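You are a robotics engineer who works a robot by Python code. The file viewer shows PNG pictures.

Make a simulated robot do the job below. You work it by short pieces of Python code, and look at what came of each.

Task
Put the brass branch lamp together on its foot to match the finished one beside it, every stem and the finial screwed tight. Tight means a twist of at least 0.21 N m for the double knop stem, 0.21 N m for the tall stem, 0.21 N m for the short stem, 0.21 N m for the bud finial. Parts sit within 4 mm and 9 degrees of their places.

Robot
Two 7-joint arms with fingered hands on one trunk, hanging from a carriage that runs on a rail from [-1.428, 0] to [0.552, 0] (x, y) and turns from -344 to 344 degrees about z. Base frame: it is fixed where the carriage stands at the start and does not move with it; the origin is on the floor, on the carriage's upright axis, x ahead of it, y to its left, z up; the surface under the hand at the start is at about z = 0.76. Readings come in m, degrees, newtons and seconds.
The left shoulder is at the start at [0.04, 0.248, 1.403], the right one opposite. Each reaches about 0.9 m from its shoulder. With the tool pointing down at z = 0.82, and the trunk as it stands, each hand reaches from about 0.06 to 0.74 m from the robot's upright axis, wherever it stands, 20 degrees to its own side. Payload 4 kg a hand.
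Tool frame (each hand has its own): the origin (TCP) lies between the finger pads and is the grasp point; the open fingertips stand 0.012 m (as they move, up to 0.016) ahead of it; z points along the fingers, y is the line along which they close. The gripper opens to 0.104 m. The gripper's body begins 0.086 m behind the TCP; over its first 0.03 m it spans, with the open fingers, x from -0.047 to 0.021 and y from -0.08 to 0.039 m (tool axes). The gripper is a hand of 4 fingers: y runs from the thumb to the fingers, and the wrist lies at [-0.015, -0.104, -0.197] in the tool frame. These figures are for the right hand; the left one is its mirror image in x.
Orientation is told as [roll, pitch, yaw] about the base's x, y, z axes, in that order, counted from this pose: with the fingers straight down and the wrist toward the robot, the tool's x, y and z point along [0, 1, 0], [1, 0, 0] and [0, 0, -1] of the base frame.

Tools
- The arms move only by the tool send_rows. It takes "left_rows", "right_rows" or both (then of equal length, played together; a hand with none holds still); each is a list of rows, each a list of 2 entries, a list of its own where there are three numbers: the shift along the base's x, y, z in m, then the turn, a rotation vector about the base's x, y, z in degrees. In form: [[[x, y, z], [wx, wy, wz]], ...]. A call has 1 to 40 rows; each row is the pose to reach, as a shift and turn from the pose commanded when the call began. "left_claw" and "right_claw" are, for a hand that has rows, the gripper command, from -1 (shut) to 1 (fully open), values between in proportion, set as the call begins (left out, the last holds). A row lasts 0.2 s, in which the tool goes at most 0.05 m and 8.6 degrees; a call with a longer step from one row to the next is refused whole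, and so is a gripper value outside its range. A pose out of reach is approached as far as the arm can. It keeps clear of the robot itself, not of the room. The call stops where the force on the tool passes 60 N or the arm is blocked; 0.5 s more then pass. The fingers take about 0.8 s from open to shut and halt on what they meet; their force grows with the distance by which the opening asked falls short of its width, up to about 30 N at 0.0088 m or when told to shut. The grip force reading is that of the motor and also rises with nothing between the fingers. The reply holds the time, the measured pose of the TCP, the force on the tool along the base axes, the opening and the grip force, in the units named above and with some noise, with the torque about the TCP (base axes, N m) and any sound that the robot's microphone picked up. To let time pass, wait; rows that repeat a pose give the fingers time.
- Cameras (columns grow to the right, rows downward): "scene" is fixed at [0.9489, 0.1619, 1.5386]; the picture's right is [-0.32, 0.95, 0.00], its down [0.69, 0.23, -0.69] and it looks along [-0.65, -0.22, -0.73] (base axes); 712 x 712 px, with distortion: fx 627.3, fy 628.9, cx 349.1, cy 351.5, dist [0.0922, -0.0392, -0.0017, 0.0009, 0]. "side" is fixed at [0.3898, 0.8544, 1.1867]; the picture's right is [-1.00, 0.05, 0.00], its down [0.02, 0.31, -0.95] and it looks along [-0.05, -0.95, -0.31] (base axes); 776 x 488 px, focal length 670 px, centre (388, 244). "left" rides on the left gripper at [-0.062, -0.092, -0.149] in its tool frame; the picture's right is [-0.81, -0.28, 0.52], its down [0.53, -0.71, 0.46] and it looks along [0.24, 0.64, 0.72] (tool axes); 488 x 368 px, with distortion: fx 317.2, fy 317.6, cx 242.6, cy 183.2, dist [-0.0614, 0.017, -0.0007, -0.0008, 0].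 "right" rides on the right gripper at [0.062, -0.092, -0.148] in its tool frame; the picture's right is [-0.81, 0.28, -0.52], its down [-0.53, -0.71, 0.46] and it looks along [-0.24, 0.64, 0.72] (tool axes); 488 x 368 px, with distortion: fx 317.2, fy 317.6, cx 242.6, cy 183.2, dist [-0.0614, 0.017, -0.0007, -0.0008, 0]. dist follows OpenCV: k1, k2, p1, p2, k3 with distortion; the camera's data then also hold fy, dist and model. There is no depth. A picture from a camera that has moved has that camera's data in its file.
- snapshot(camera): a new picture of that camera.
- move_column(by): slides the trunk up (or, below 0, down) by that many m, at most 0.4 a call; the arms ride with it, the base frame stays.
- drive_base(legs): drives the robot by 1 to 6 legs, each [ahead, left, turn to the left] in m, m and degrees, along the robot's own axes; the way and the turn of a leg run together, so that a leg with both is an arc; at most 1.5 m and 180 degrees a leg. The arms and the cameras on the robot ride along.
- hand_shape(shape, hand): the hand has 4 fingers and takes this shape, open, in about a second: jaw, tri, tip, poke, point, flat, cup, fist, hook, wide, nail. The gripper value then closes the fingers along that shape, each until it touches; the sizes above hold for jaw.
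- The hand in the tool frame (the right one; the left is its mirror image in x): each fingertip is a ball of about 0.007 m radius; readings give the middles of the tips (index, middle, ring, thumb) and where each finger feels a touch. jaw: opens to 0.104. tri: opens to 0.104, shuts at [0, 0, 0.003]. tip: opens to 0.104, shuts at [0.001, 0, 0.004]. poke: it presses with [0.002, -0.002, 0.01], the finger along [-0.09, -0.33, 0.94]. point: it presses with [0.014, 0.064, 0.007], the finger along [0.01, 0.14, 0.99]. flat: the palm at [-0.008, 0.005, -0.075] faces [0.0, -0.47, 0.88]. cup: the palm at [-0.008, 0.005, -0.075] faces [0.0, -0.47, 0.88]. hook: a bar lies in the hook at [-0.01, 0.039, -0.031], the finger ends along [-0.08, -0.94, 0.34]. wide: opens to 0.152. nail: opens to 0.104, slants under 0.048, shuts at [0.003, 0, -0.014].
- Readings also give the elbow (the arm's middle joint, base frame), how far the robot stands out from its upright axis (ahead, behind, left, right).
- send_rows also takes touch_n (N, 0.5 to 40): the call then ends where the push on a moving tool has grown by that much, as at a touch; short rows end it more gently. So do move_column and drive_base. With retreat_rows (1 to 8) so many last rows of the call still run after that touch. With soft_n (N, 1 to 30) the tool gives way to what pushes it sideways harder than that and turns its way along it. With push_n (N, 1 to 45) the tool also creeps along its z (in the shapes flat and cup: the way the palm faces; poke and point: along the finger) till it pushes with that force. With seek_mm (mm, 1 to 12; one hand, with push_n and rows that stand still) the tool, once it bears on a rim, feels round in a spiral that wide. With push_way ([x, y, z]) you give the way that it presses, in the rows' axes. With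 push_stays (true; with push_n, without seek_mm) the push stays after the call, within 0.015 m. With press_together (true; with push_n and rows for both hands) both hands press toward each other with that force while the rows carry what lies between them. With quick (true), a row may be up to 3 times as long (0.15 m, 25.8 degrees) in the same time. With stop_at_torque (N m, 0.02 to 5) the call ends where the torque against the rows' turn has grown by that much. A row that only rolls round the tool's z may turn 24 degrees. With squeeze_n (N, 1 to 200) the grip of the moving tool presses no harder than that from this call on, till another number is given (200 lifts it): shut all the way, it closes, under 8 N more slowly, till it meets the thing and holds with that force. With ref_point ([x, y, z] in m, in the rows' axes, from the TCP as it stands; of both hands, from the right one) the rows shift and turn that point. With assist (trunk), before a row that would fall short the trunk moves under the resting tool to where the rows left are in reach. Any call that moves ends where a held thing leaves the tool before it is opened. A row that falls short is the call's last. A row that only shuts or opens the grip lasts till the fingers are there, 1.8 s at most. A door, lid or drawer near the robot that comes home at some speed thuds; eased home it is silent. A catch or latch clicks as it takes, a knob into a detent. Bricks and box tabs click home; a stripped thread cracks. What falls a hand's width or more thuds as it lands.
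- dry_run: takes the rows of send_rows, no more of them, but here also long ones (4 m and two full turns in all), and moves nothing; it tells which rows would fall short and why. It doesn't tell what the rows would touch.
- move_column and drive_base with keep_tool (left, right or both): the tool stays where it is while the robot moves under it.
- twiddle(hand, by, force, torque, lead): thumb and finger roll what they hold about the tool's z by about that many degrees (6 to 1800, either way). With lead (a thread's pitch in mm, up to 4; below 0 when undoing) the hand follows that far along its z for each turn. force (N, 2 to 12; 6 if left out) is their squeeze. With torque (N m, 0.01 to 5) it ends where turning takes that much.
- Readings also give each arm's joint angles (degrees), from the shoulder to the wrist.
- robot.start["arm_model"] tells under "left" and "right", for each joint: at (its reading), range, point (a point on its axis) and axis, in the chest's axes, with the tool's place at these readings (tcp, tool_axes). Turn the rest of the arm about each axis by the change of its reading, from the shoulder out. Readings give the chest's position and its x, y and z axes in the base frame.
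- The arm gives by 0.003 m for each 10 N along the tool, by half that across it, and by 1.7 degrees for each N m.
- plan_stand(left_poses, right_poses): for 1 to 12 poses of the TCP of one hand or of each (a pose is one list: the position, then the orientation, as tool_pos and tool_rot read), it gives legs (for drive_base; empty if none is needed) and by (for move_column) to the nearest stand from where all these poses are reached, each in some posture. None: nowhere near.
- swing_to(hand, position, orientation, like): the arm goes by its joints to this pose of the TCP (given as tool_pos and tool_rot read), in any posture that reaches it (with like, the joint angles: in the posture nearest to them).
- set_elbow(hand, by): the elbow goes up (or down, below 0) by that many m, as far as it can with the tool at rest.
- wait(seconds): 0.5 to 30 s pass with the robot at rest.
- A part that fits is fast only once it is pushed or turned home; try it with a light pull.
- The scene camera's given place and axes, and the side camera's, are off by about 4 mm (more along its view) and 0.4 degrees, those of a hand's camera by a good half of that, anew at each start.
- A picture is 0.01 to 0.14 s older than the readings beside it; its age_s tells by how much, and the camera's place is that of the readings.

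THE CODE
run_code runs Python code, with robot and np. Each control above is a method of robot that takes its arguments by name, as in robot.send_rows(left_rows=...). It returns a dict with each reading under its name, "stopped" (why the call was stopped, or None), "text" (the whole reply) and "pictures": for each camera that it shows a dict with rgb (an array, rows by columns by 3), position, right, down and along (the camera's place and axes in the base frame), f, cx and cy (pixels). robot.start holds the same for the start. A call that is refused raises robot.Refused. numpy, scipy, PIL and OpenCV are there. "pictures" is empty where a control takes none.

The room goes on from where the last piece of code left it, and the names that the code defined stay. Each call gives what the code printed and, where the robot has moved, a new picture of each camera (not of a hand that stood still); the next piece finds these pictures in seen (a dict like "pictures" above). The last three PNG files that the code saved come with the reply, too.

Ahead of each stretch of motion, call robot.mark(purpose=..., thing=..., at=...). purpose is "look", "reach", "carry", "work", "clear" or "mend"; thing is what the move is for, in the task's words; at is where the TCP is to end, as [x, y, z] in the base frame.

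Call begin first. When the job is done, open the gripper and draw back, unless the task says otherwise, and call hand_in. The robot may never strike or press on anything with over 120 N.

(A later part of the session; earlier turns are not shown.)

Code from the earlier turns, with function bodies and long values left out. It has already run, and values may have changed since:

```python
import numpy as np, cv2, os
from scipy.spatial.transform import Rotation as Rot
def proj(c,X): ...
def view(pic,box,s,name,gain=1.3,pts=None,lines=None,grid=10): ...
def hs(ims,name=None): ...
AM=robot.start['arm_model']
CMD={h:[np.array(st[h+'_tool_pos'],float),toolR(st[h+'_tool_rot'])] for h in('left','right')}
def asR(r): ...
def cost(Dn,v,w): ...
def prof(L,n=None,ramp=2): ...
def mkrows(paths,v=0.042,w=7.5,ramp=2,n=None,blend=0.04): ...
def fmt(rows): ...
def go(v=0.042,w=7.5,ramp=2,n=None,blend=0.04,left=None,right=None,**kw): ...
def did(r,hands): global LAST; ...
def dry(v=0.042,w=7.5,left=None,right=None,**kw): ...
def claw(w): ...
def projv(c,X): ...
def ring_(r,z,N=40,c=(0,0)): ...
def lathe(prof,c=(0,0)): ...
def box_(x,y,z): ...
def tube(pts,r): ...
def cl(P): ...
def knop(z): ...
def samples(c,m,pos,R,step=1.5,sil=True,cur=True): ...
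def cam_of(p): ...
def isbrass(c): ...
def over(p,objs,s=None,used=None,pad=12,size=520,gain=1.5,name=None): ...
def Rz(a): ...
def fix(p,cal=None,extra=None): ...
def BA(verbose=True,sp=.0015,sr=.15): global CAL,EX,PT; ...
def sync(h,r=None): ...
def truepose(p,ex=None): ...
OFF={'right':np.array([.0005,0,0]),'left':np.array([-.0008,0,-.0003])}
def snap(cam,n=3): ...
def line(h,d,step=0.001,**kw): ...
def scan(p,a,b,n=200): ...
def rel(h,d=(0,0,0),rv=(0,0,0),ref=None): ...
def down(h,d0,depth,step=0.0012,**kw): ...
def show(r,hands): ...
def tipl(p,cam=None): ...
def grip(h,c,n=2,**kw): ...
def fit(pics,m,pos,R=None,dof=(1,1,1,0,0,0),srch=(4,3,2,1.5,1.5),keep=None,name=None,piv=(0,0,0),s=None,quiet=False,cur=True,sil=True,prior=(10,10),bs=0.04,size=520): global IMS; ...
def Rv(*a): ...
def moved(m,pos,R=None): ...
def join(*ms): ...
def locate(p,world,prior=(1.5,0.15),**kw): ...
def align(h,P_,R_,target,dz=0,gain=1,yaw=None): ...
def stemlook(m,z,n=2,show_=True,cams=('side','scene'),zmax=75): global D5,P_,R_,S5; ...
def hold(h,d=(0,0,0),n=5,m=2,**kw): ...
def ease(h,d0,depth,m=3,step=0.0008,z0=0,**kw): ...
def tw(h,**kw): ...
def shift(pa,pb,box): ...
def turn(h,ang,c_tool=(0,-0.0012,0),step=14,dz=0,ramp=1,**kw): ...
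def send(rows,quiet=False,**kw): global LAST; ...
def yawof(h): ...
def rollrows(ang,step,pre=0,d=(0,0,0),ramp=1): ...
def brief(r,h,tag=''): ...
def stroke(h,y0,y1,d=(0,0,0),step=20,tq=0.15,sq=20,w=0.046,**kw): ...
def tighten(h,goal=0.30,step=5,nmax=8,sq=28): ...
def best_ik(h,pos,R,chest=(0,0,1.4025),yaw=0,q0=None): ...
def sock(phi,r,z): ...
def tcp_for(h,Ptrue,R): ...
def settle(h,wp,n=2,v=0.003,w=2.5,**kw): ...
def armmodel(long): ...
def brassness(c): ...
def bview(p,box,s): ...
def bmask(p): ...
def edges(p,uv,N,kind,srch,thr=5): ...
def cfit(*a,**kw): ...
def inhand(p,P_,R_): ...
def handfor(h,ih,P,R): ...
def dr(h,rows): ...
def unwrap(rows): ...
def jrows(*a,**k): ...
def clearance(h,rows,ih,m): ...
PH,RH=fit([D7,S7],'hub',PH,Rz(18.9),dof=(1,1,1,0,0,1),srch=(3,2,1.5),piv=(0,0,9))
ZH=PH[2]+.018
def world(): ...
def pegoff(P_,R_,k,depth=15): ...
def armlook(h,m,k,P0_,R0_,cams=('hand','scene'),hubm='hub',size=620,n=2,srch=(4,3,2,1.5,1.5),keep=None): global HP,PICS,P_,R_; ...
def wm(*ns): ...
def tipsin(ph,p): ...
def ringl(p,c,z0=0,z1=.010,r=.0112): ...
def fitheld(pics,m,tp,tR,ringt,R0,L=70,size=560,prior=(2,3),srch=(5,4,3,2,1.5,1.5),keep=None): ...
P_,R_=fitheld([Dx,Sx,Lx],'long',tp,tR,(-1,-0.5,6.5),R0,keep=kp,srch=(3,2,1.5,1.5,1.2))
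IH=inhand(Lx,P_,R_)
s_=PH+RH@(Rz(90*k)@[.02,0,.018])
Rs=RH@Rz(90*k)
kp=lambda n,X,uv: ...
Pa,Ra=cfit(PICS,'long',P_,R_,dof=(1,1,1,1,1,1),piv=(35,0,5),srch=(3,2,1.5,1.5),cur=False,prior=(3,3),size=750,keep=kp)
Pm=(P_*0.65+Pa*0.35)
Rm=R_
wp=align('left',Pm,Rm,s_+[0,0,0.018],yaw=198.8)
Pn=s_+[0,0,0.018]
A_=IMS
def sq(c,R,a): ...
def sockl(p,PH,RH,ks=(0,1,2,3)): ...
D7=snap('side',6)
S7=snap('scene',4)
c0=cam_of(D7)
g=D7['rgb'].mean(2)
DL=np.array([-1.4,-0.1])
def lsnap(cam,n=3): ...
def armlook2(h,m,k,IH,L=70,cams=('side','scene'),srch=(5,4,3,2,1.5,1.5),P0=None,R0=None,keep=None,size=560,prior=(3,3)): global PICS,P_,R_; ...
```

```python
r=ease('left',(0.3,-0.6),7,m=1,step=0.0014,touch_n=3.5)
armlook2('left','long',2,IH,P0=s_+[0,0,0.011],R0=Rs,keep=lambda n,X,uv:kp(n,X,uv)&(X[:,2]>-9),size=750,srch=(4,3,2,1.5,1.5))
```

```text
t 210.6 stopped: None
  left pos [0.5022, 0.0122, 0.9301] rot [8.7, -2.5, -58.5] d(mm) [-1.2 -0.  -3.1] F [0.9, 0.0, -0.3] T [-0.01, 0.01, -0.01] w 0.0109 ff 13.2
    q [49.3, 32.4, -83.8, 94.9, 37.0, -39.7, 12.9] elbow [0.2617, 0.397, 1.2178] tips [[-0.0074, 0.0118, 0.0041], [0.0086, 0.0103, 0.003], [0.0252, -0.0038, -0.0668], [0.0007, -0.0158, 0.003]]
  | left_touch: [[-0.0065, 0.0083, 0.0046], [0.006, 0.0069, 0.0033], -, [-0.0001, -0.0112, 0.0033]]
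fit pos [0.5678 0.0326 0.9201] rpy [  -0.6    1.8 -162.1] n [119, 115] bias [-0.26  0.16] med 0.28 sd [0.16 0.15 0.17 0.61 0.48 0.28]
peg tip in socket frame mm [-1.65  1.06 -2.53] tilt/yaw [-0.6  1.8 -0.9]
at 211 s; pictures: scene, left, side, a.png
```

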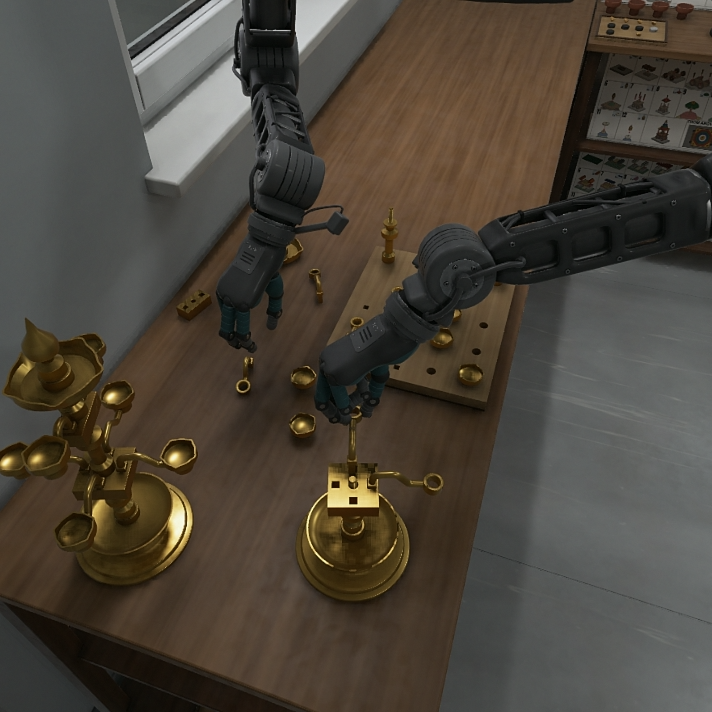

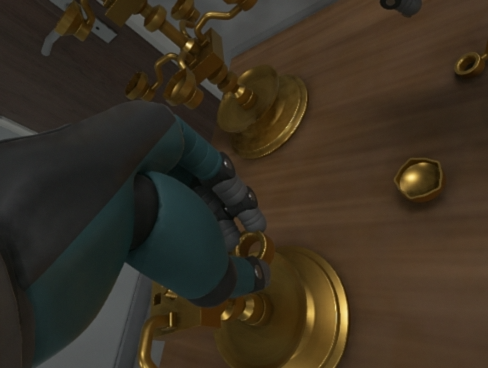

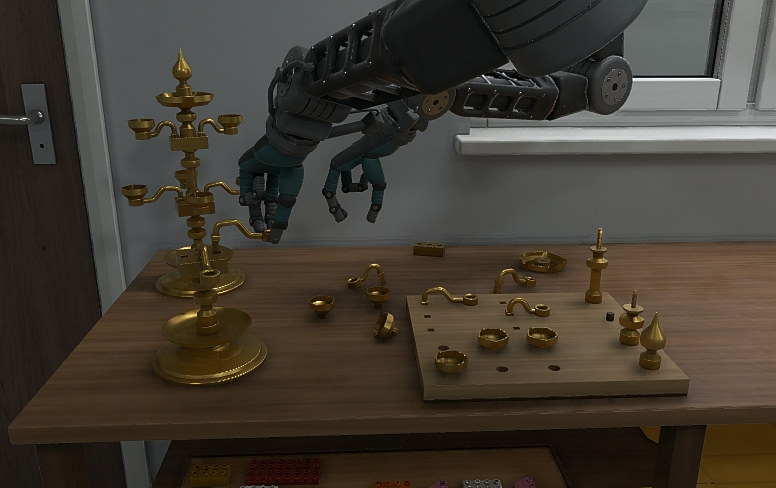

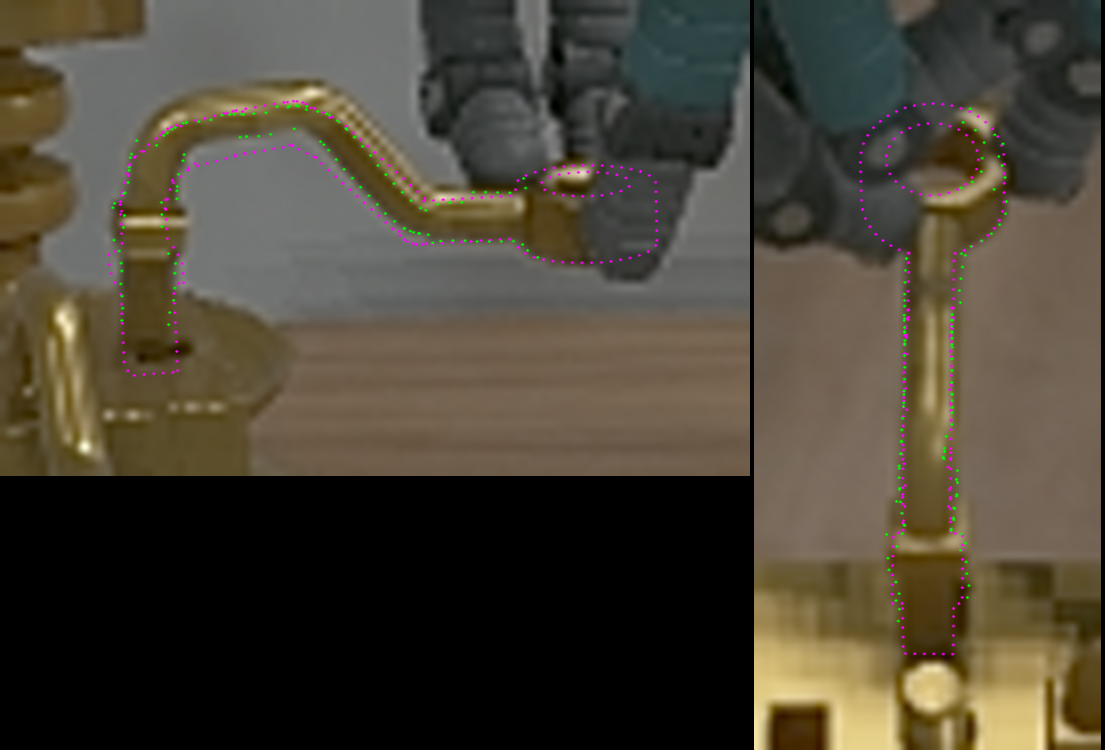

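```python
R0=Rs@Rv([0,5.5,0]) if False else Rs@Rot.from_euler('y',5.5,degrees=True).as_matrix()
P0=s_+Rs@[-0.002,0,0.0003]+R0@[0,0,0.015]
armlook2('left','long',2,IH,P0=P0,R0=R0,keep=kp,size=750,srch=(2.5,2,1.5,1.5)); A_=IMS
hs(A_+[view(PICS[1],(335,435,375,495),12,None,grid=0,lines=sockl(PICS[1],PH,RH))],'a.png')
```

```text
fit pos [0.5675 0.0323 0.9237] rpy [  -0.3    5.3 -162.2] n [140, 121] bias [-0.11  0.19] med 0.25 sd [0.13 0.13 0.15 0.46 0.39 0.26]
peg tip in socket frame mm [-2.17  1.27  1.14] tilt/yaw [-0.3  5.3 -1. ]
at 211 s; pictures: a.png
```

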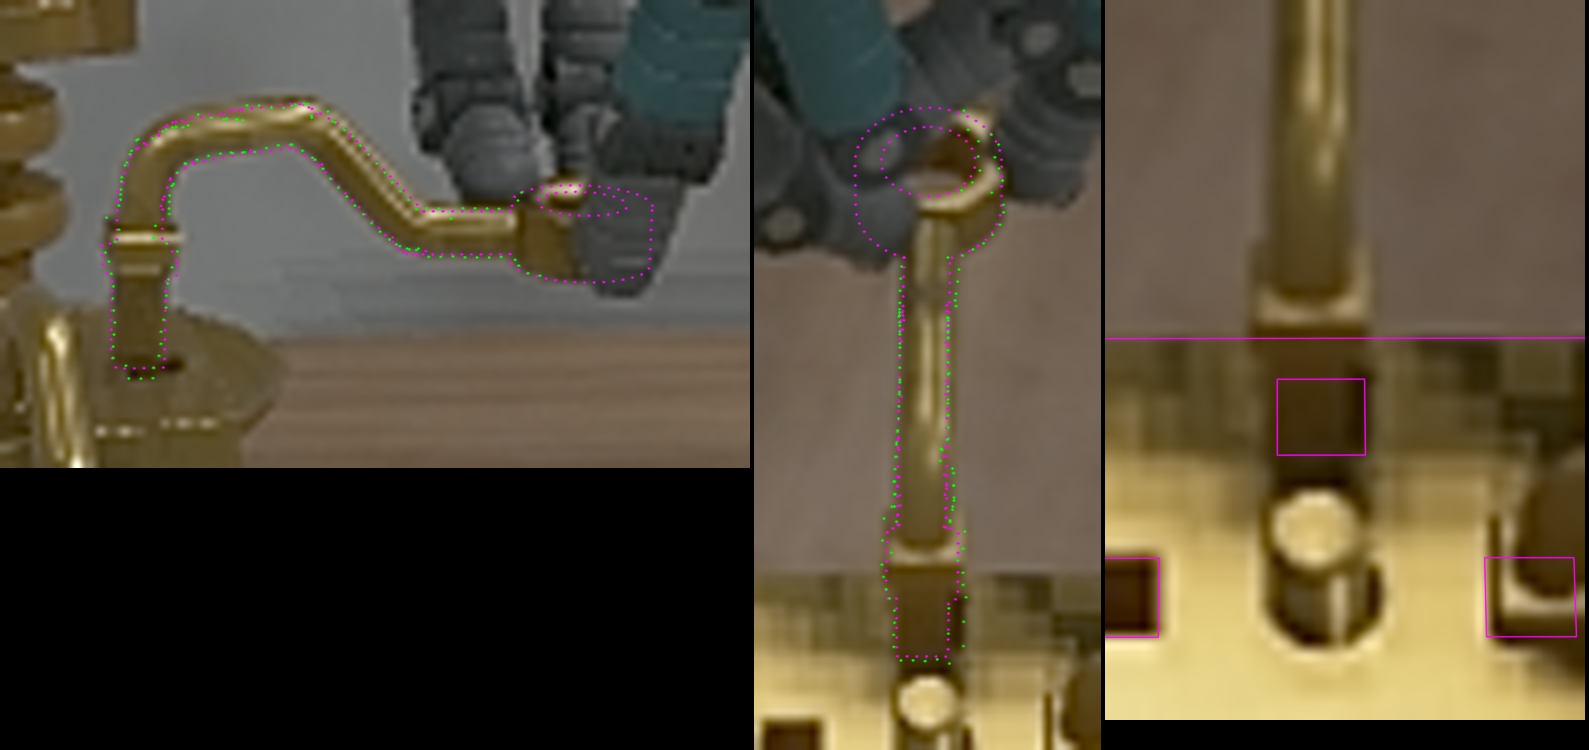

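```python
tip=P_+R_@[0,0,-.015]
wp=rel('left',d=Rs@[1.8,-0.9,-1.0],rv=Rs@[0,-2,0],ref=tip-OFF['left'])
r=settle('left',wp,n=1,v=0.002,w=1.2)
R0=Rs@Rot.from_euler('y',3.5,degrees=True).as_matrix(); P0=s_+Rs@[0,0,-0.0005]+R0@[0,0,0.015]
armlook2('left','long',2,IH,P0=P0,R0=R0,keep=kp,size=750,srch=(2.5,2,1.5,1.5)); A_=IMS
hs(A_+[view(PICS[1],(335,435,375,495),12,None,grid=0,lines=sockl(PICS[1],PH,RH))],'a.png')
```

```text
t 211.7 stopped: None
  left pos [0.4986, 0.0122, 0.9304] rot [6.6, -2.0, -58.5] d(mm) [-3.7 -0.5 -4.2] F [-0.9, -0.3, 0.1] T [0.02, 0.01, -0.04] w 0.0109 ff 13.1
    q [50.0, 32.7, -84.0, 94.5, 41.0, -39.3, 11.3] elbow [0.2657, 0.3988, 1.2204] tips [[-0.0074, 0.0118, 0.0041], [0.0086, 0.0103, 0.003], [0.0252, -0.0038, -0.0668], [0.0007, -0.0158, 0.003]]
  | left_touch: [[-0.0063, 0.007, 0.0035], [0.007, 0.0072, 0.0041], -, [-0.0001, -0.0114, 0.0026]]
fit pos [0.5653 0.0328 0.9222] rpy [   0.9    3.7 -163.3] n [140, 121] bias [-0.01  0.19] med 0.26 sd [0.13 0.14 0.13 0.52 0.37 0.26]
peg tip in socket frame mm [ 0.23  0.42 -0.44] tilt/yaw [ 0.9  3.7 -2. ]
at 212 s; pictures: scene, side, a.png
```

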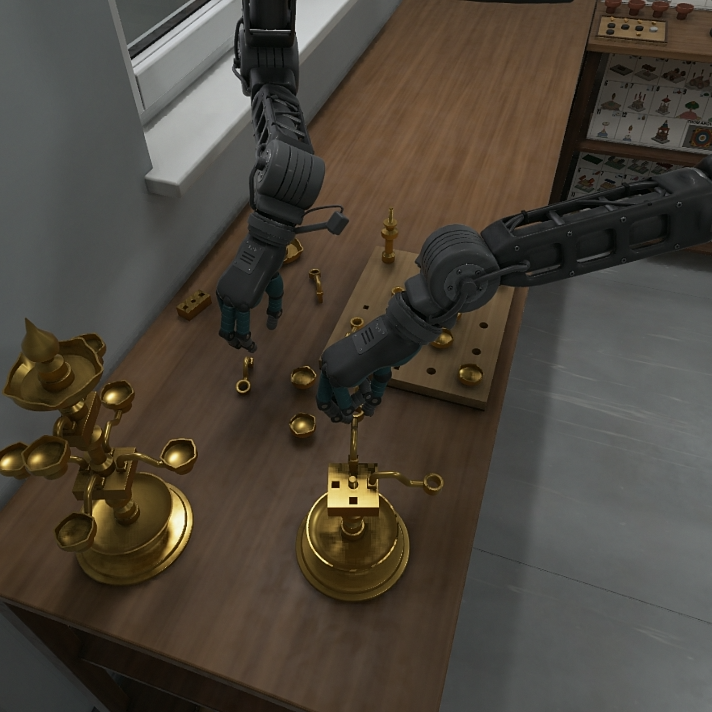

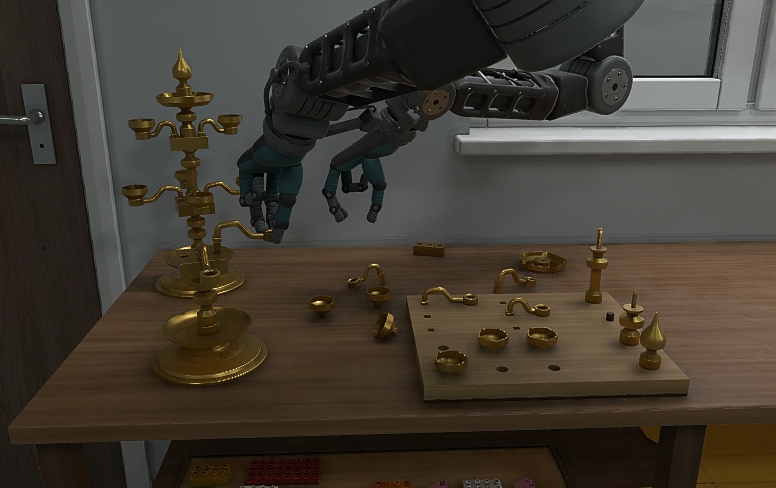

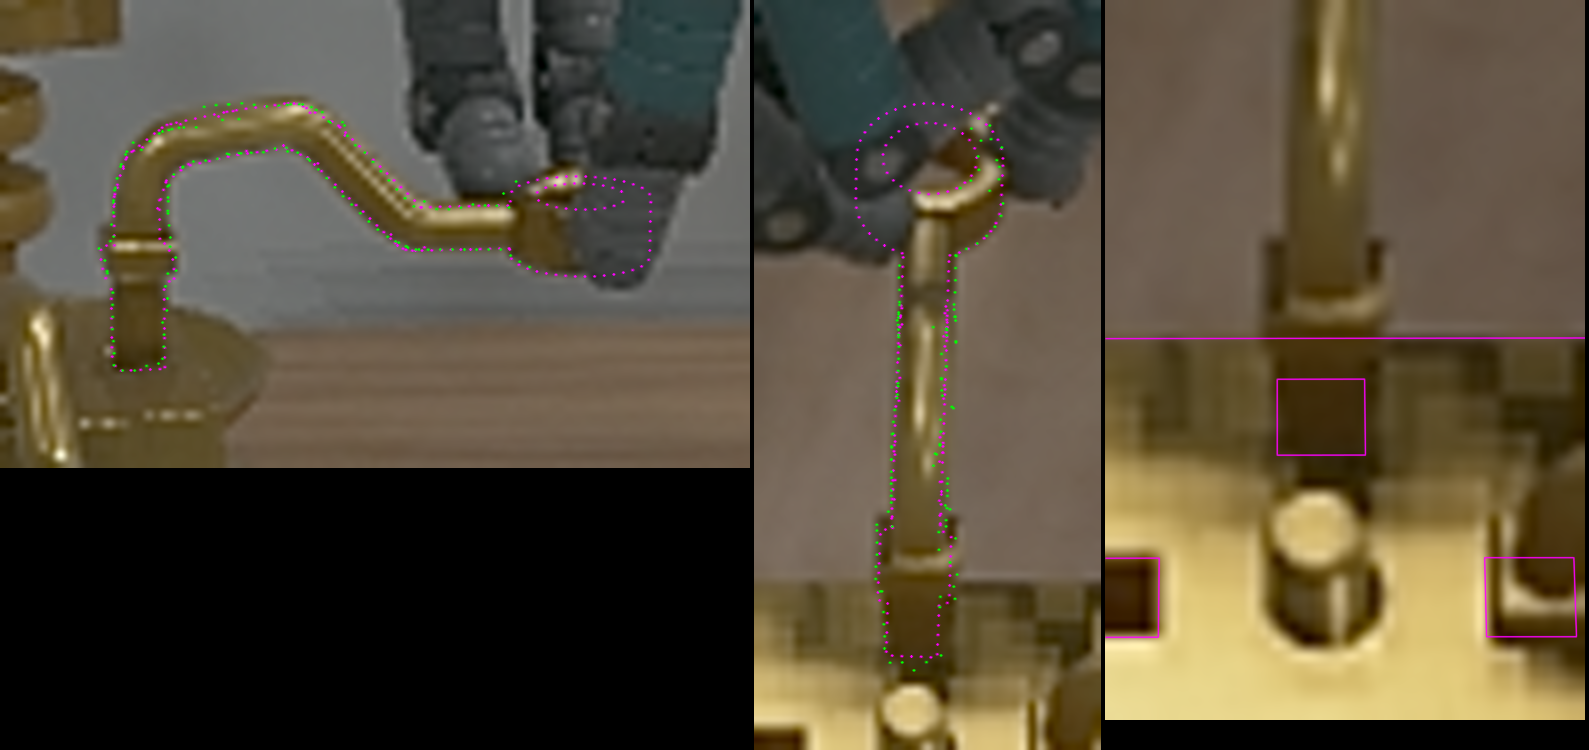

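```python
tip=P_+R_@[0,0,-.015]
w1=rel('left',d=[0,0,-3],rv=Rs@[0,-0.8,0],ref=tip-OFF['left'])
w2=rel('left',d=[0,0,-7],rv=Rs@[0,-3.5,1.0],ref=tip-OFF['left'])
w3=rel('left',d=[0,0,-14.5],rv=Rs@[0,-3.8,1.2],ref=tip-OFF['left'])
r=go(left=[w1+(0.001,),w2+(0.001,),w3],v=0.002,w=1.2,ramp=1,touch_n=4)
armlook2('left','long',2,IH,P0=s_+[0,0,0.0005],R0=Rs,keep=lambda n,X,uv:kp(n,X,uv)&(X[:,2]>0.5),size=750,srch=(4,3,2,1.5,1.5))
```

```text
t 213.6 stopped: None
  left pos [0.5011, 0.012, 0.9213] rot [3.2, -1.1, -57.4] d(mm) [-3.4 -0.  -3.2] F [-1.0, 0.7, -0.2] T [0.0, -0.01, -0.01] w 0.0109 ff 12.8
    q [50.4, 31.4, -84.3, 91.0, 46.7, -38.3, 9.0] elbow [0.266, 0.3906, 1.2184] tips [[-0.0074, 0.0118, 0.0041], [0.0086, 0.0103, 0.003], [0.0252, -0.0038, -0.0668], [0.0007, -0.0158, 0.003]]
  | left_touch: [[-0.0069, 0.009, 0.0038], [0.0058, 0.0068, 0.0037], -, [-0.0008, -0.0107, 0.0026]]
fit pos [0.5665 0.0325 0.9077] rpy [  -0.1    0.1 -162.5] n [118, 91] bias [ 0.25 -0.02] med 0.24 sd [0.16 0.18 0.15 0.71 0.5  0.33]
peg tip in socket frame mm [  0.12   0.8  -14.89] tilt/yaw [-0.1  0.1 -1.2]
at 214 s; pictures: scene, left, side, a.png
```

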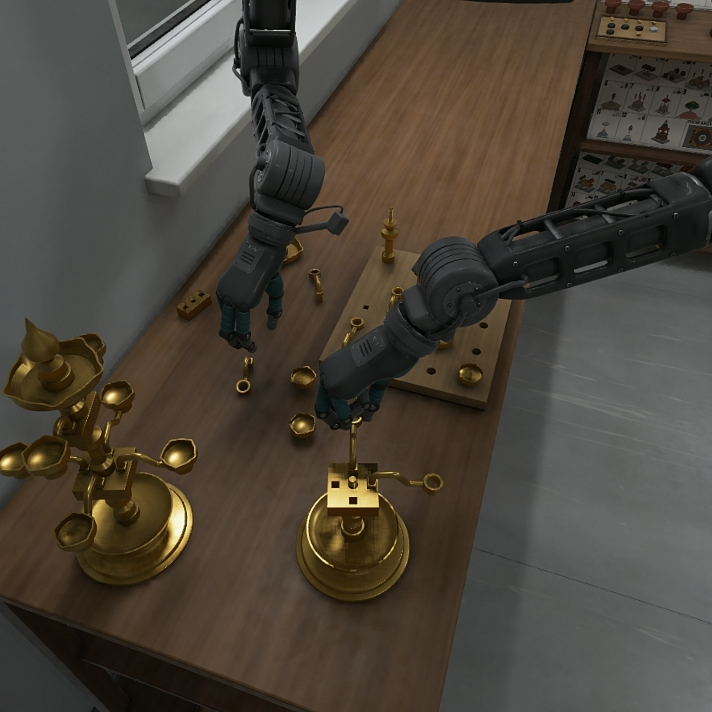

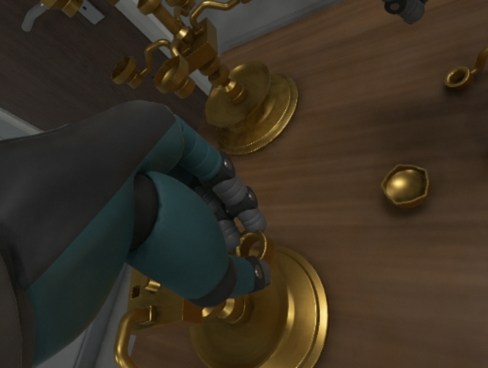

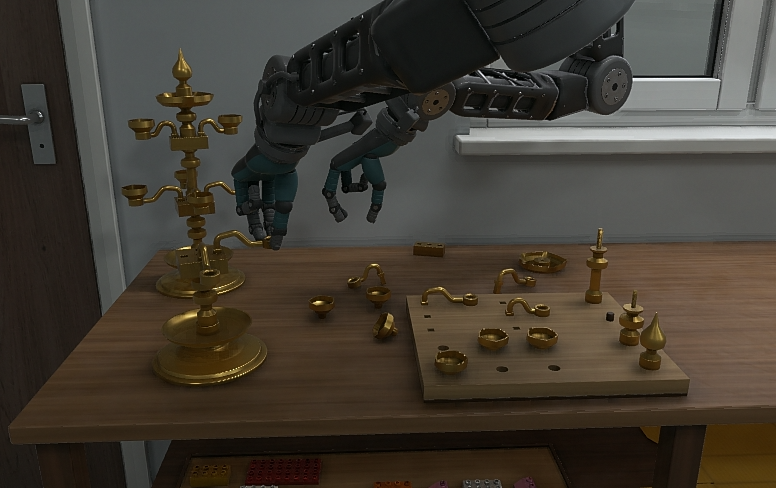

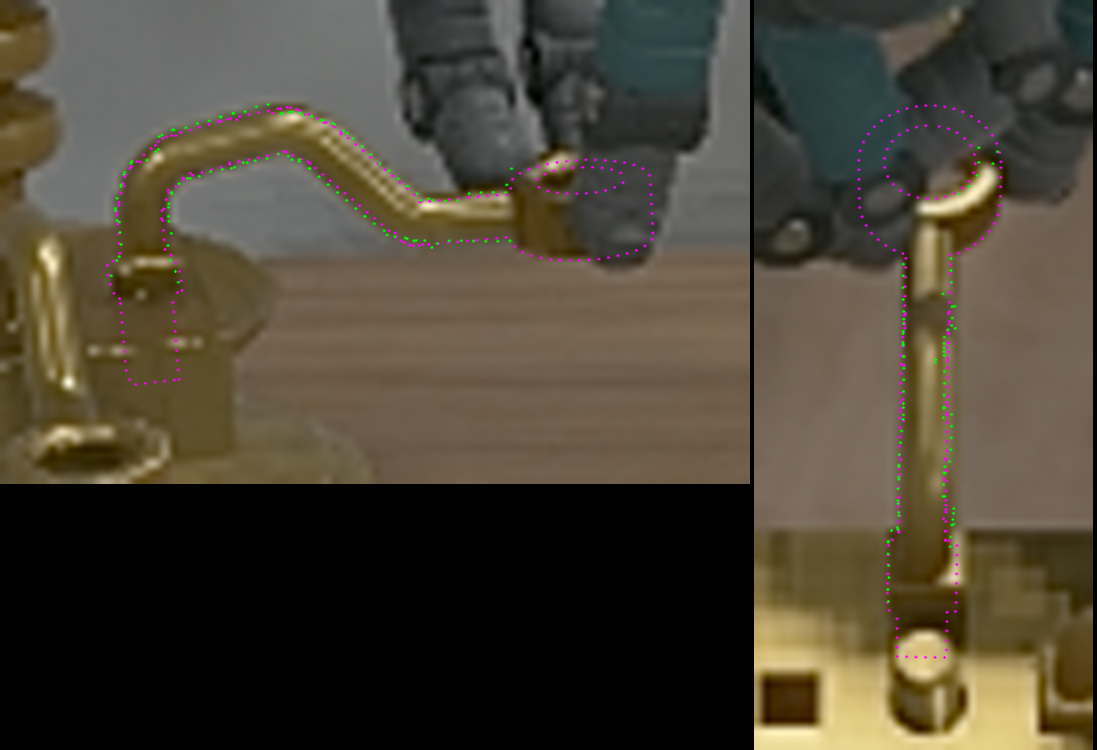

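```python
def ringat(phi,r=0.09,z=None): return np.r_[PH[:2]+r*np.array([np.cos(np.radians(phi)),np.sin(np.radians(phi))]),ZH+0.013 if z is None else z]
rA=np.array([0.218,-0.0755,0.798]); rD=np.array([0.0944,-0.2007,0.777])
def ps(h,poses):
    r=robot.plan_stand(**{h+'_poses':[list(map(float,np.r_[p,o])) for p,o in poses]}); return r.get('legs'),r.get('by')
try:
    r=robot.plan_stand(left_poses=[[0.218,-0.0755,0.798,0,0,-90]]); print(r)
except Exception as e: print(e)
```

```text
{'stopped': None, 'text': 'legs: []\nby: 0.0', 'legs': [], 'by': 0.0, 'pictures': {}}
at 214 s; pictures: scene, side
```

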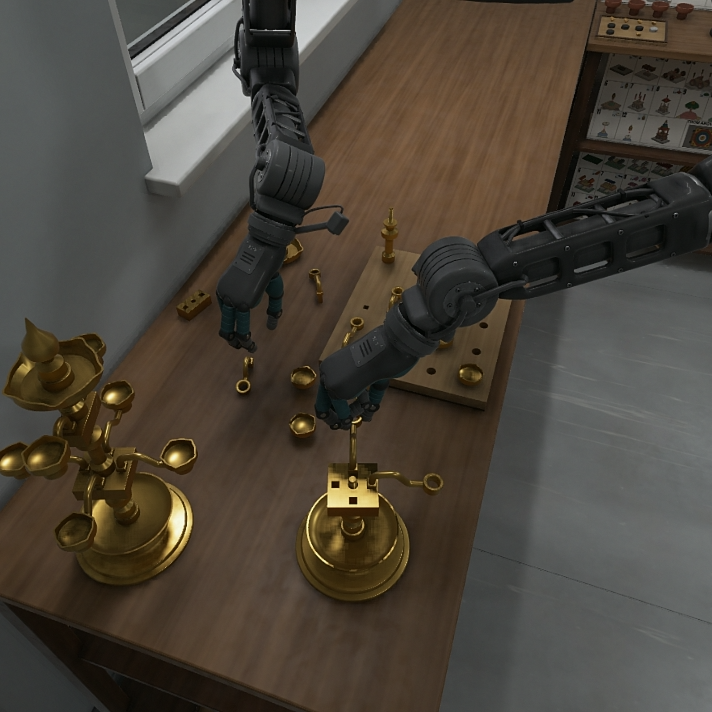

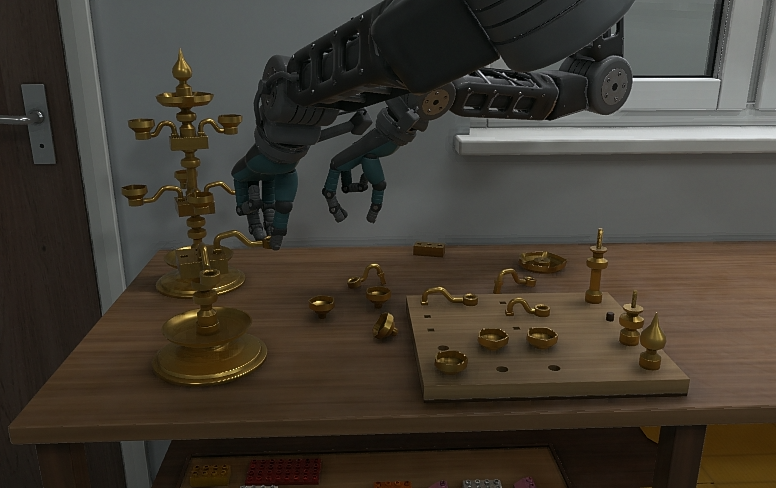

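```python
def wrap(a): return (a+180)%360-180
for nm,rp,d0 in(('A',rA,0),('D',rD,29.6)):
  for k in(0,3):
    d1=18.8+90*k+180; rq=ringat(18.8+90*k)
    for h in('left','right'):
      for al in(75,100,130,-75,-100,-130):
        y0,y1=wrap(d0-al),wrap(d1-al)
        a=ps(h,[(rp,(0,0,y0))]); b=ps(h,[(rq,(0,0,y1))])
        if a[0] is not None and b[0] is not None:
            print(nm,k,h,'al',al,'psi',round(y0),round(y1),a,b)
```

```text
A 0 left al 75 psi -75 124 ([], 0.0) ([[0.2253, -0.0001, 0.0]], -0.2)
A 0 left al 100 psi -100 99 ([], 0.0) ([[0.2253, -0.0001, 0.0]], -0.1)
A 0 left al 130 psi -130 69 ([], 0.0) ([[0.2253, -0.0001, 0.0]], 0.0)
A 0 left al -75 psi 75 -86 ([], -0.2) ([[0.15, -0.0001, 0.0]], -0.1)
A 0 left al -100 psi 100 -61 ([], -0.3) ([[0.15, -0.0001, 0.0]], 0.0)
A 0 left al -130 psi 130 -31 ([], -0.3) ([[0.0753, 0.0, 0.0]], -0.1)
A 0 right al 75 psi -75 124 ([], 0.0) ([[0.3003, -0.0001, 0.0]], 0.0)
A 0 right al 100 psi -100 99 ([[0.0753, 0.0, 0.0]], 0.0) ([[0.3003, -0.0001, 0.0]], 0.0)
A 0 right al 130 psi -130 69 ([], 0.0) ([[0.15, -0.0001, 0.0]], -0.1)
A 0 right al -75 psi 75 -86 ([], 0.0) ([[0.3003, -0.0001, 0.0]], -0.2)
A 0 right al -100 psi 100 -61 ([], 0.0) ([[0.0753, 0.0, 0.0], [0.0, 0.0, 30.0]], -0.1)
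A 0 right al -130 psi 130 -31 ([], 0.0) ([[0.0753, 0.0, 0.0], [0.0, 0.0, 15.0]], -0.2)
A 3 left al 75 psi -75 34 ([], 0.0) ([[0.0753, 0.0, 0.0]], -0.2)
A 3 left al 100 psi -100 9 ([], 0.0) ([[0.0753, 0.0, 0.0]], -0.1)
A 3 left al 130 psi -130 -21 ([], 0.0) ([[0.0753, 0.0, 0.0]], -0.1)
A 3 left al -75 psi 75 -176 ([], -0.2) ([[0.3003, -0.0001, 0.0]], -0.1)
A 3 left al -100 psi 100 -151 ([], -0.3) ([[0.3003, -0.0001, 0.0]], 0.0)
A 3 left al -130 psi 130 -121 ([], -0.3) ([[0.15, -0.0001, 0.0]], -0.2)
A 3 right al 75 psi -75 34 ([], 0.0) ([[0.0753, 0.0, 0.0]], 0.0)
A 3 right al 100 psi -100 9 ([[0.0753, 0.0, 0.0]], 0.0) ([], -0.1)
A 3 right al 130 psi -130 -21 ([], 0.0) ([], -0.2)
A 3 right al -75 psi 75 -176 ([], 0.0) ([[0.2253, -0.0001, 0.0]], -0.1)
A 3 right al -100 psi 100 -151 ([], 0.0) ([[0.2253, -0.0001, 0.0]], -0.1)
A 3 right al -130 psi 130 -121 ([], 0.0) ([[0.2253, -0.0001, 0.0]], -0.1)
D 0 left al 75 psi -45 124 ([], -0.1) ([[0.2253, -0.0001, 0.0]], -0.2)
D 0 left al 100 psi -70 99 ([], -0.1) ([[0.2253, -0.0001, 0.0]], -0.1)
D 0 left al 130 psi -100 69 ([], -0.1) ([[0.2253, -0.0001, 0.0]], 0.0)
D 0 left al -75 psi 105 -86 ([[-0.1497, 0.0, 0.0], [0.0, 0.0, -30.0]], -0.3) ([[0.15, -0.0001, 0.0]], -0.1)
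D 0 left al -100 psi 130 -61 ([[-0.1497, 0.0, 0.0], [0.0, 0.0, -30.0]], -0.3) ([[0.15, -0.0001, 0.0]], 0.0)
D 0 left al -130 psi 160 -31 ([[0.0753, 0.0, 0.0], [0.0, 0.0, -15.0]], -0.3) ([[0.0753, 0.0, 0.0]], -0.1)
D 0 right al 75 psi -45 124 ([], 0.0) ([[0.3003, -0.0001, 0.0]], 0.0)
D 0 right al 100 psi -70 99 ([], 0.0) ([[0.3003, -0.0001, 0.0]], 0.0)
D 0 right al 130 psi -100 69 ([], 0.0) ([[0.15, -0.0001, 0.0]], -0.1)
D 0 right al -75 psi 105 -86 ([], 0.0) ([[0.3003, -0.0001, 0.0]], -0.2)
D 0 right al -100 psi 130 -61 ([], 0.0) ([[0.0753, 0.0, 0.0], [0.0, 0.0, 30.0]], -0.1)
D 0 right al -130 psi 160 -31 ([], 0.0) ([[0.0753, 0.0, 0.0], [0.0, 0.0, 15.0]], -0.2)
D 3 left al 75 psi -45 34 ([], -0.1) ([[0.0753, 0.0, 0.0]], -0.2)
D 3 left al 100 psi -70 9 ([], -0.1) ([[0.0753, 0.0, 0.0]], -0.1)
D 3 left al 130 psi -100 -21 ([], -0.1) ([[0.0753, 0.0, 0.0]], -0.1)
D 3 left al -75 psi 105 -176 ([[-0.1497, 0.0, 0.0], [0.0, 0.0, -30.0]], -0.3) ([[0.3003, -0.0001, 0.0]], -0.1)
D 3 left al -100 psi 130 -151 ([[-0.1497, 0.0, 0.0], [0.0, 0.0, -30.0]], -0.3) ([[0.3003, -0.0001, 0.0]], 0.0)
D 3 left al -130 psi 160 -121 ([[0.0753, 0.0, 0.0], [0.0, 0.0, -15.0]], -0.3) ([[0.15, -0.0001, 0.0]], -0.2)
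D 3 right al 75 psi -45 34 ([], 0.0) ([[0.0753, 0.0, 0.0]], 0.0)
D 3 right al 100 psi -70 9 ([], 0.0) ([], -0.1)
D 3 right al 130 psi -100 -21 ([], 0.0) ([], -0.2)
D 3 right al -75 psi 105 -176 ([], 0.0) ([[0.2253, -0.0001, 0.0]], -0.1)
D 3 right al -100 psi 130 -151 ([], 0.0) ([[0.2253, -0.0001, 0.0]], -0.1)
D 3 right al -130 psi 160 -121 ([], 0.0) ([[0.2253, -0.0001, 0.0]], -0.1)
at 214 s; pictures: scene, side
```

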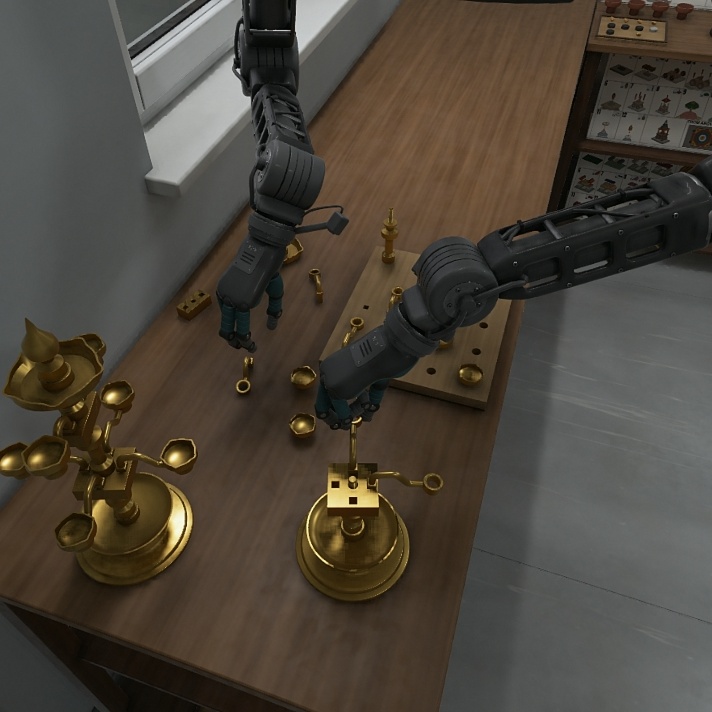

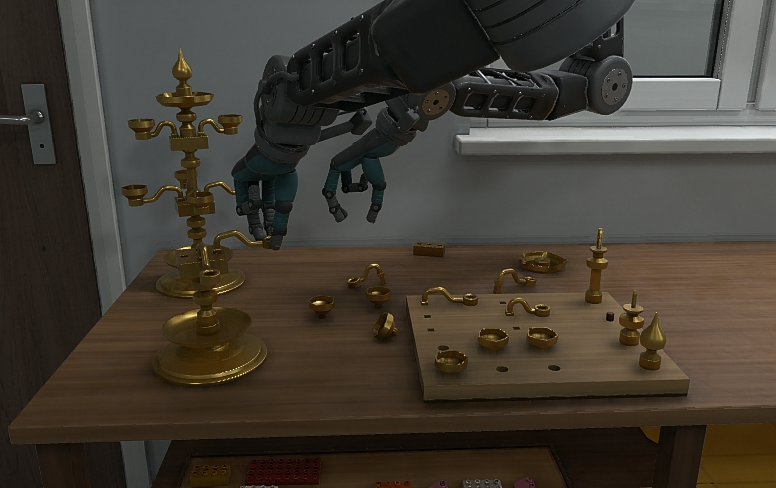

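```python
def arcrows(h,c,ang,step=7.0,ramp=2):
    s=prof(abs(ang)/step,ramp=ramp); off=np.r_[c[:2]-CMD[h][0][:2],0]; rows=np.zeros((len(s),6))
    for i,t in enumerate(s): rows[i,:3]=off-Rz(ang*t)@off; rows[i,5]=ang*t
    return rows
rows=arcrows('left',PH,-90); dr('left',rows); print(np.round(rows[:,5]))
m=AM['left']; P=np.array(m['point']); print(np.round(P,3), np.linalg.norm(P[3]-P[1]),np.linalg.norm(P[5]-P[3]))
for y in (-45,-70): dry(left=[((0.25,-0.05,0.93),(0,0,-60)),((0.0944,-0.2007,0.85),(0,0,y)),((0.0944,-0.2007,0.777),(0,0,y))])
for y in (-45,-60,-70): dry(right=[((0.0944,-0.2007,0.83),(0,0,y)),((0.0944,-0.2007,0.777),(0,0,y))])
for y in (34,19,9): dry(right=[(ringat(289),(0,0,y))])
for y in (9,-10): dry(left=[(ringat(289),(0,0,y))])
```

```text
15 every row is in reach
[ -2.  -7. -14. -21. -28. -35. -42. -48. -55. -62. -69. -76. -83. -88. -90.]
[[ 0.04   0.176  0.   ]
 [ 0.04   0.248  0.   ]
 [ 0.06   0.292 -0.085]
 [ 0.137  0.388 -0.278]
 [ 0.253  0.374 -0.274]
 [ 0.476  0.318 -0.21 ]
 [ 0.509  0.318 -0.254]] 0.3258973611430446 0.35284787090189446
16 rows: every row is in reach
16 rows: every row is in reach
11 rows: every row is in reach
11 rows: every row is in reach
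11 rows: every row is in reach
10 rows: every row is in reach
9 rows: every row is in reach
9 rows: every row is in reach
11 rows: every row is in reach
9 rows: every row is in reach
at 214 s; pictures: scene, side
```

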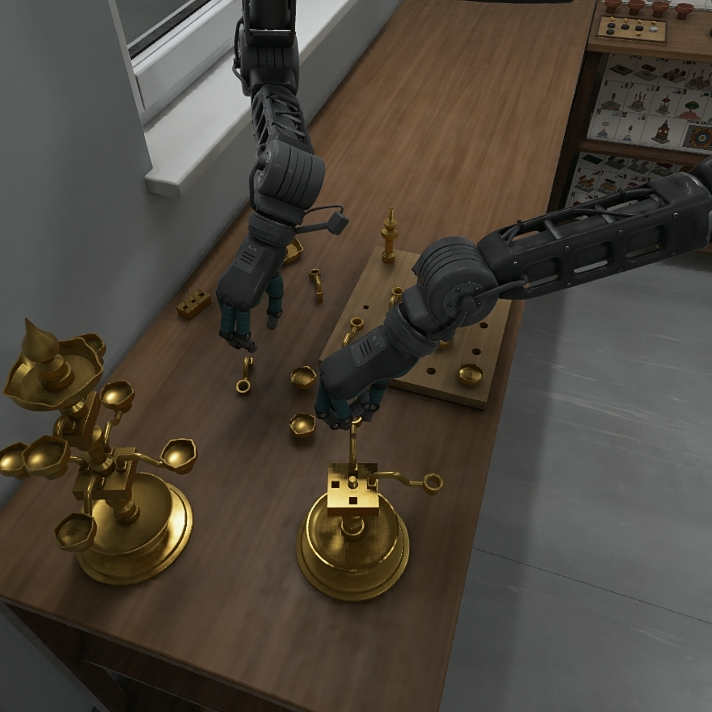

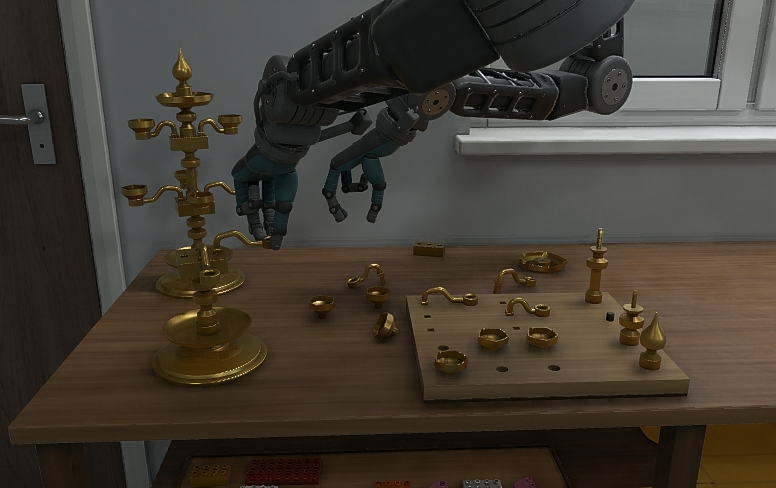

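```python
cax=np.array([0.5888,0.040])
rows=arcrows('left',cax,-90,step=3.2,ramp=1)
robot.mark(purpose='work',thing='square hub: turn its empty sockets to the near side',at=list(map(float,CMD['left'][0]+rows[-1,:3])))
print(len(rows))
r=send({'left':rows},touch_n=5,squeeze_n=11,left_claw=-1)
S7=snap('scene',3); D7=lsnap('side',3)
RHn=Rz(-90)@RH
hs([view(S7,(290,420,460,600),5,None,grid=0,lines=sockl(S7,PH,RHn)),view(D7,(130,190,290,390),4.5,None,grid=0,lines=sockl(D7,PH,RHn))],'a.png')
```

```text
30
t 220.5 stopped: None
  left pos [0.5564, 0.1244, 0.9218] rot [2.8, -1.5, -146.9] d(mm) [-4.4  0.1 -2.7] F [-0.3, 0.9, -0.1] T [-0.01, 0.02, 0.04] w 0.0119 ff 11.7
    q [64.0, 0.9, -83.1, 13.2, 106.0, -92.8, -139.9] elbow [0.3328, 0.2231, 1.2672] tips [[-0.0074, 0.0118, 0.0041], [0.0086, 0.0103, 0.003], [0.0252, -0.0038, -0.0668], [0.0008, -0.0168, 0.0031]]
  | left_touch: [[-0.0072, 0.0071, 0.0038], [0.0059, 0.0055, 0.0026], -, [-0.0014, -0.0126, 0.0033]]
at 221 s; pictures: scene, left, side, a.png
```

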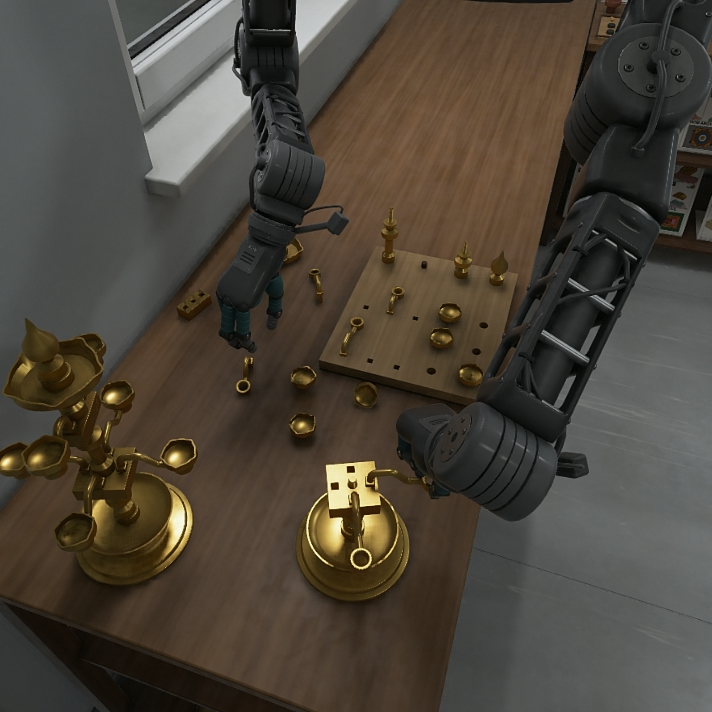

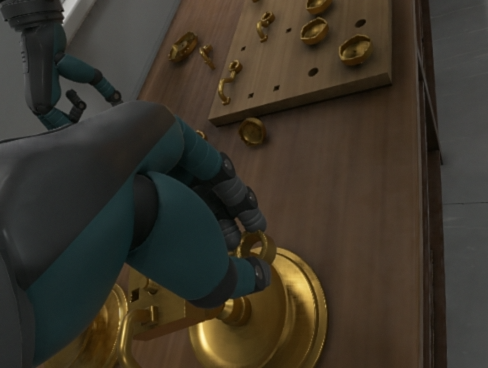

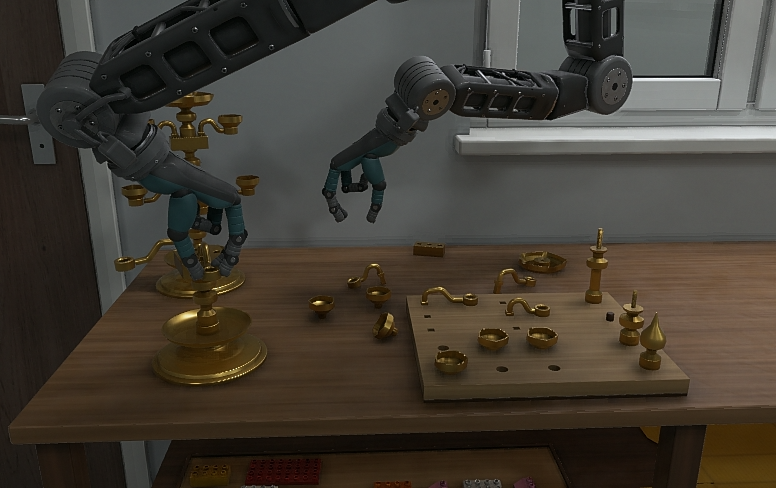

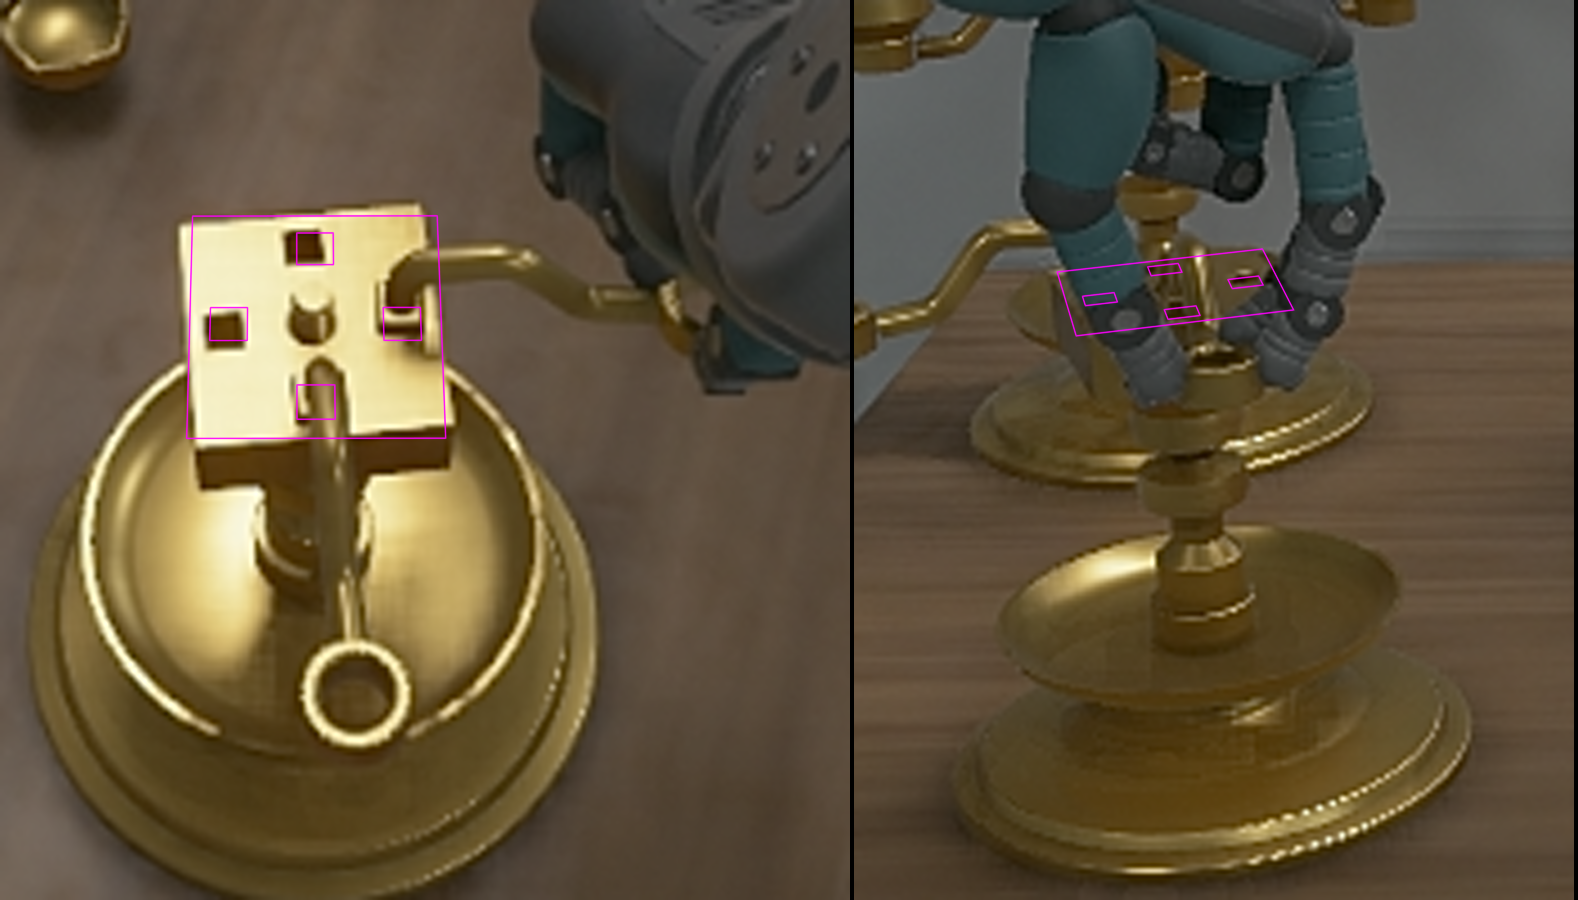

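```python
def hubfit(S,yaw0,keep=None,show=True):
    global PH,RH
    P,R=fit([S],'hub',PH,Rz(yaw0),dof=(1,1,0,0,0,1),srch=(2.5,2,1.5,1.2),keep=keep or (lambda n,X,uv:X[:,2]>17),size=500)
    PH,RH=P,R; return IMS
PH_old,RH_old=PH.copy(),RH.copy()
A_=hubfit(S7,23.0)
def armfit(pics,k,m='long',keep=None,yaw=0,PHx=None,RHx=None,size=500):
    PHx=PH if PHx is None else PHx; RHx=RH if RHx is None else RHx
    s=PHx+RHx@(Rz(90*k)@[.02,0,.018]); Rs=RHx@Rz(90*k)
    P,R=fit(pics,m,s,Rs@Rz(yaw),dof=(1,1,1,1,1,1),srch=(4,3,2,1.5,1.2),keep=lambda n,X,uv:(X[:,2]>0.5)&(keep(n,X,uv) if keep else True),size=size,prior=(0.7,3),quiet=True)
    print(k,'origin',np.round(Rs.T@(P-s)*1000,1),'rpy',np.round(Rot.from_matrix(Rs.T@R).as_euler('xyz',degrees=True),1),'ring',np.round(P+R@[.07 if m=='long' else .048,0,.01],4)); return P,R
armfit([S7],1,keep=lambda n,X,uv:X[:,0]<56,yaw=-4); A_=A_+IMS
armfit([S7,D7],0,keep=lambda n,X,uv:(X[:,0]>15)|(n=='scene')); hs(A_+IMS,'a.png')
```

```text
fit pos [0.5853 0.039  0.8896] rpy [ 0.   0.  24.6] n [219] bias [0.03] med 0.17 sd [0.1  0.09 0.22]
1 origin [ 0.2 -0.1 -0. ] rpy [ 0.9  0.5 -6.4] ring [0.5553 0.1241 0.917 ]
0 origin [0.7 0.1 0.1] rpy [ 2.4  3.3 -1.6] ring [0.669  0.0749 0.9137]
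at 221 s; pictures: a.png
```

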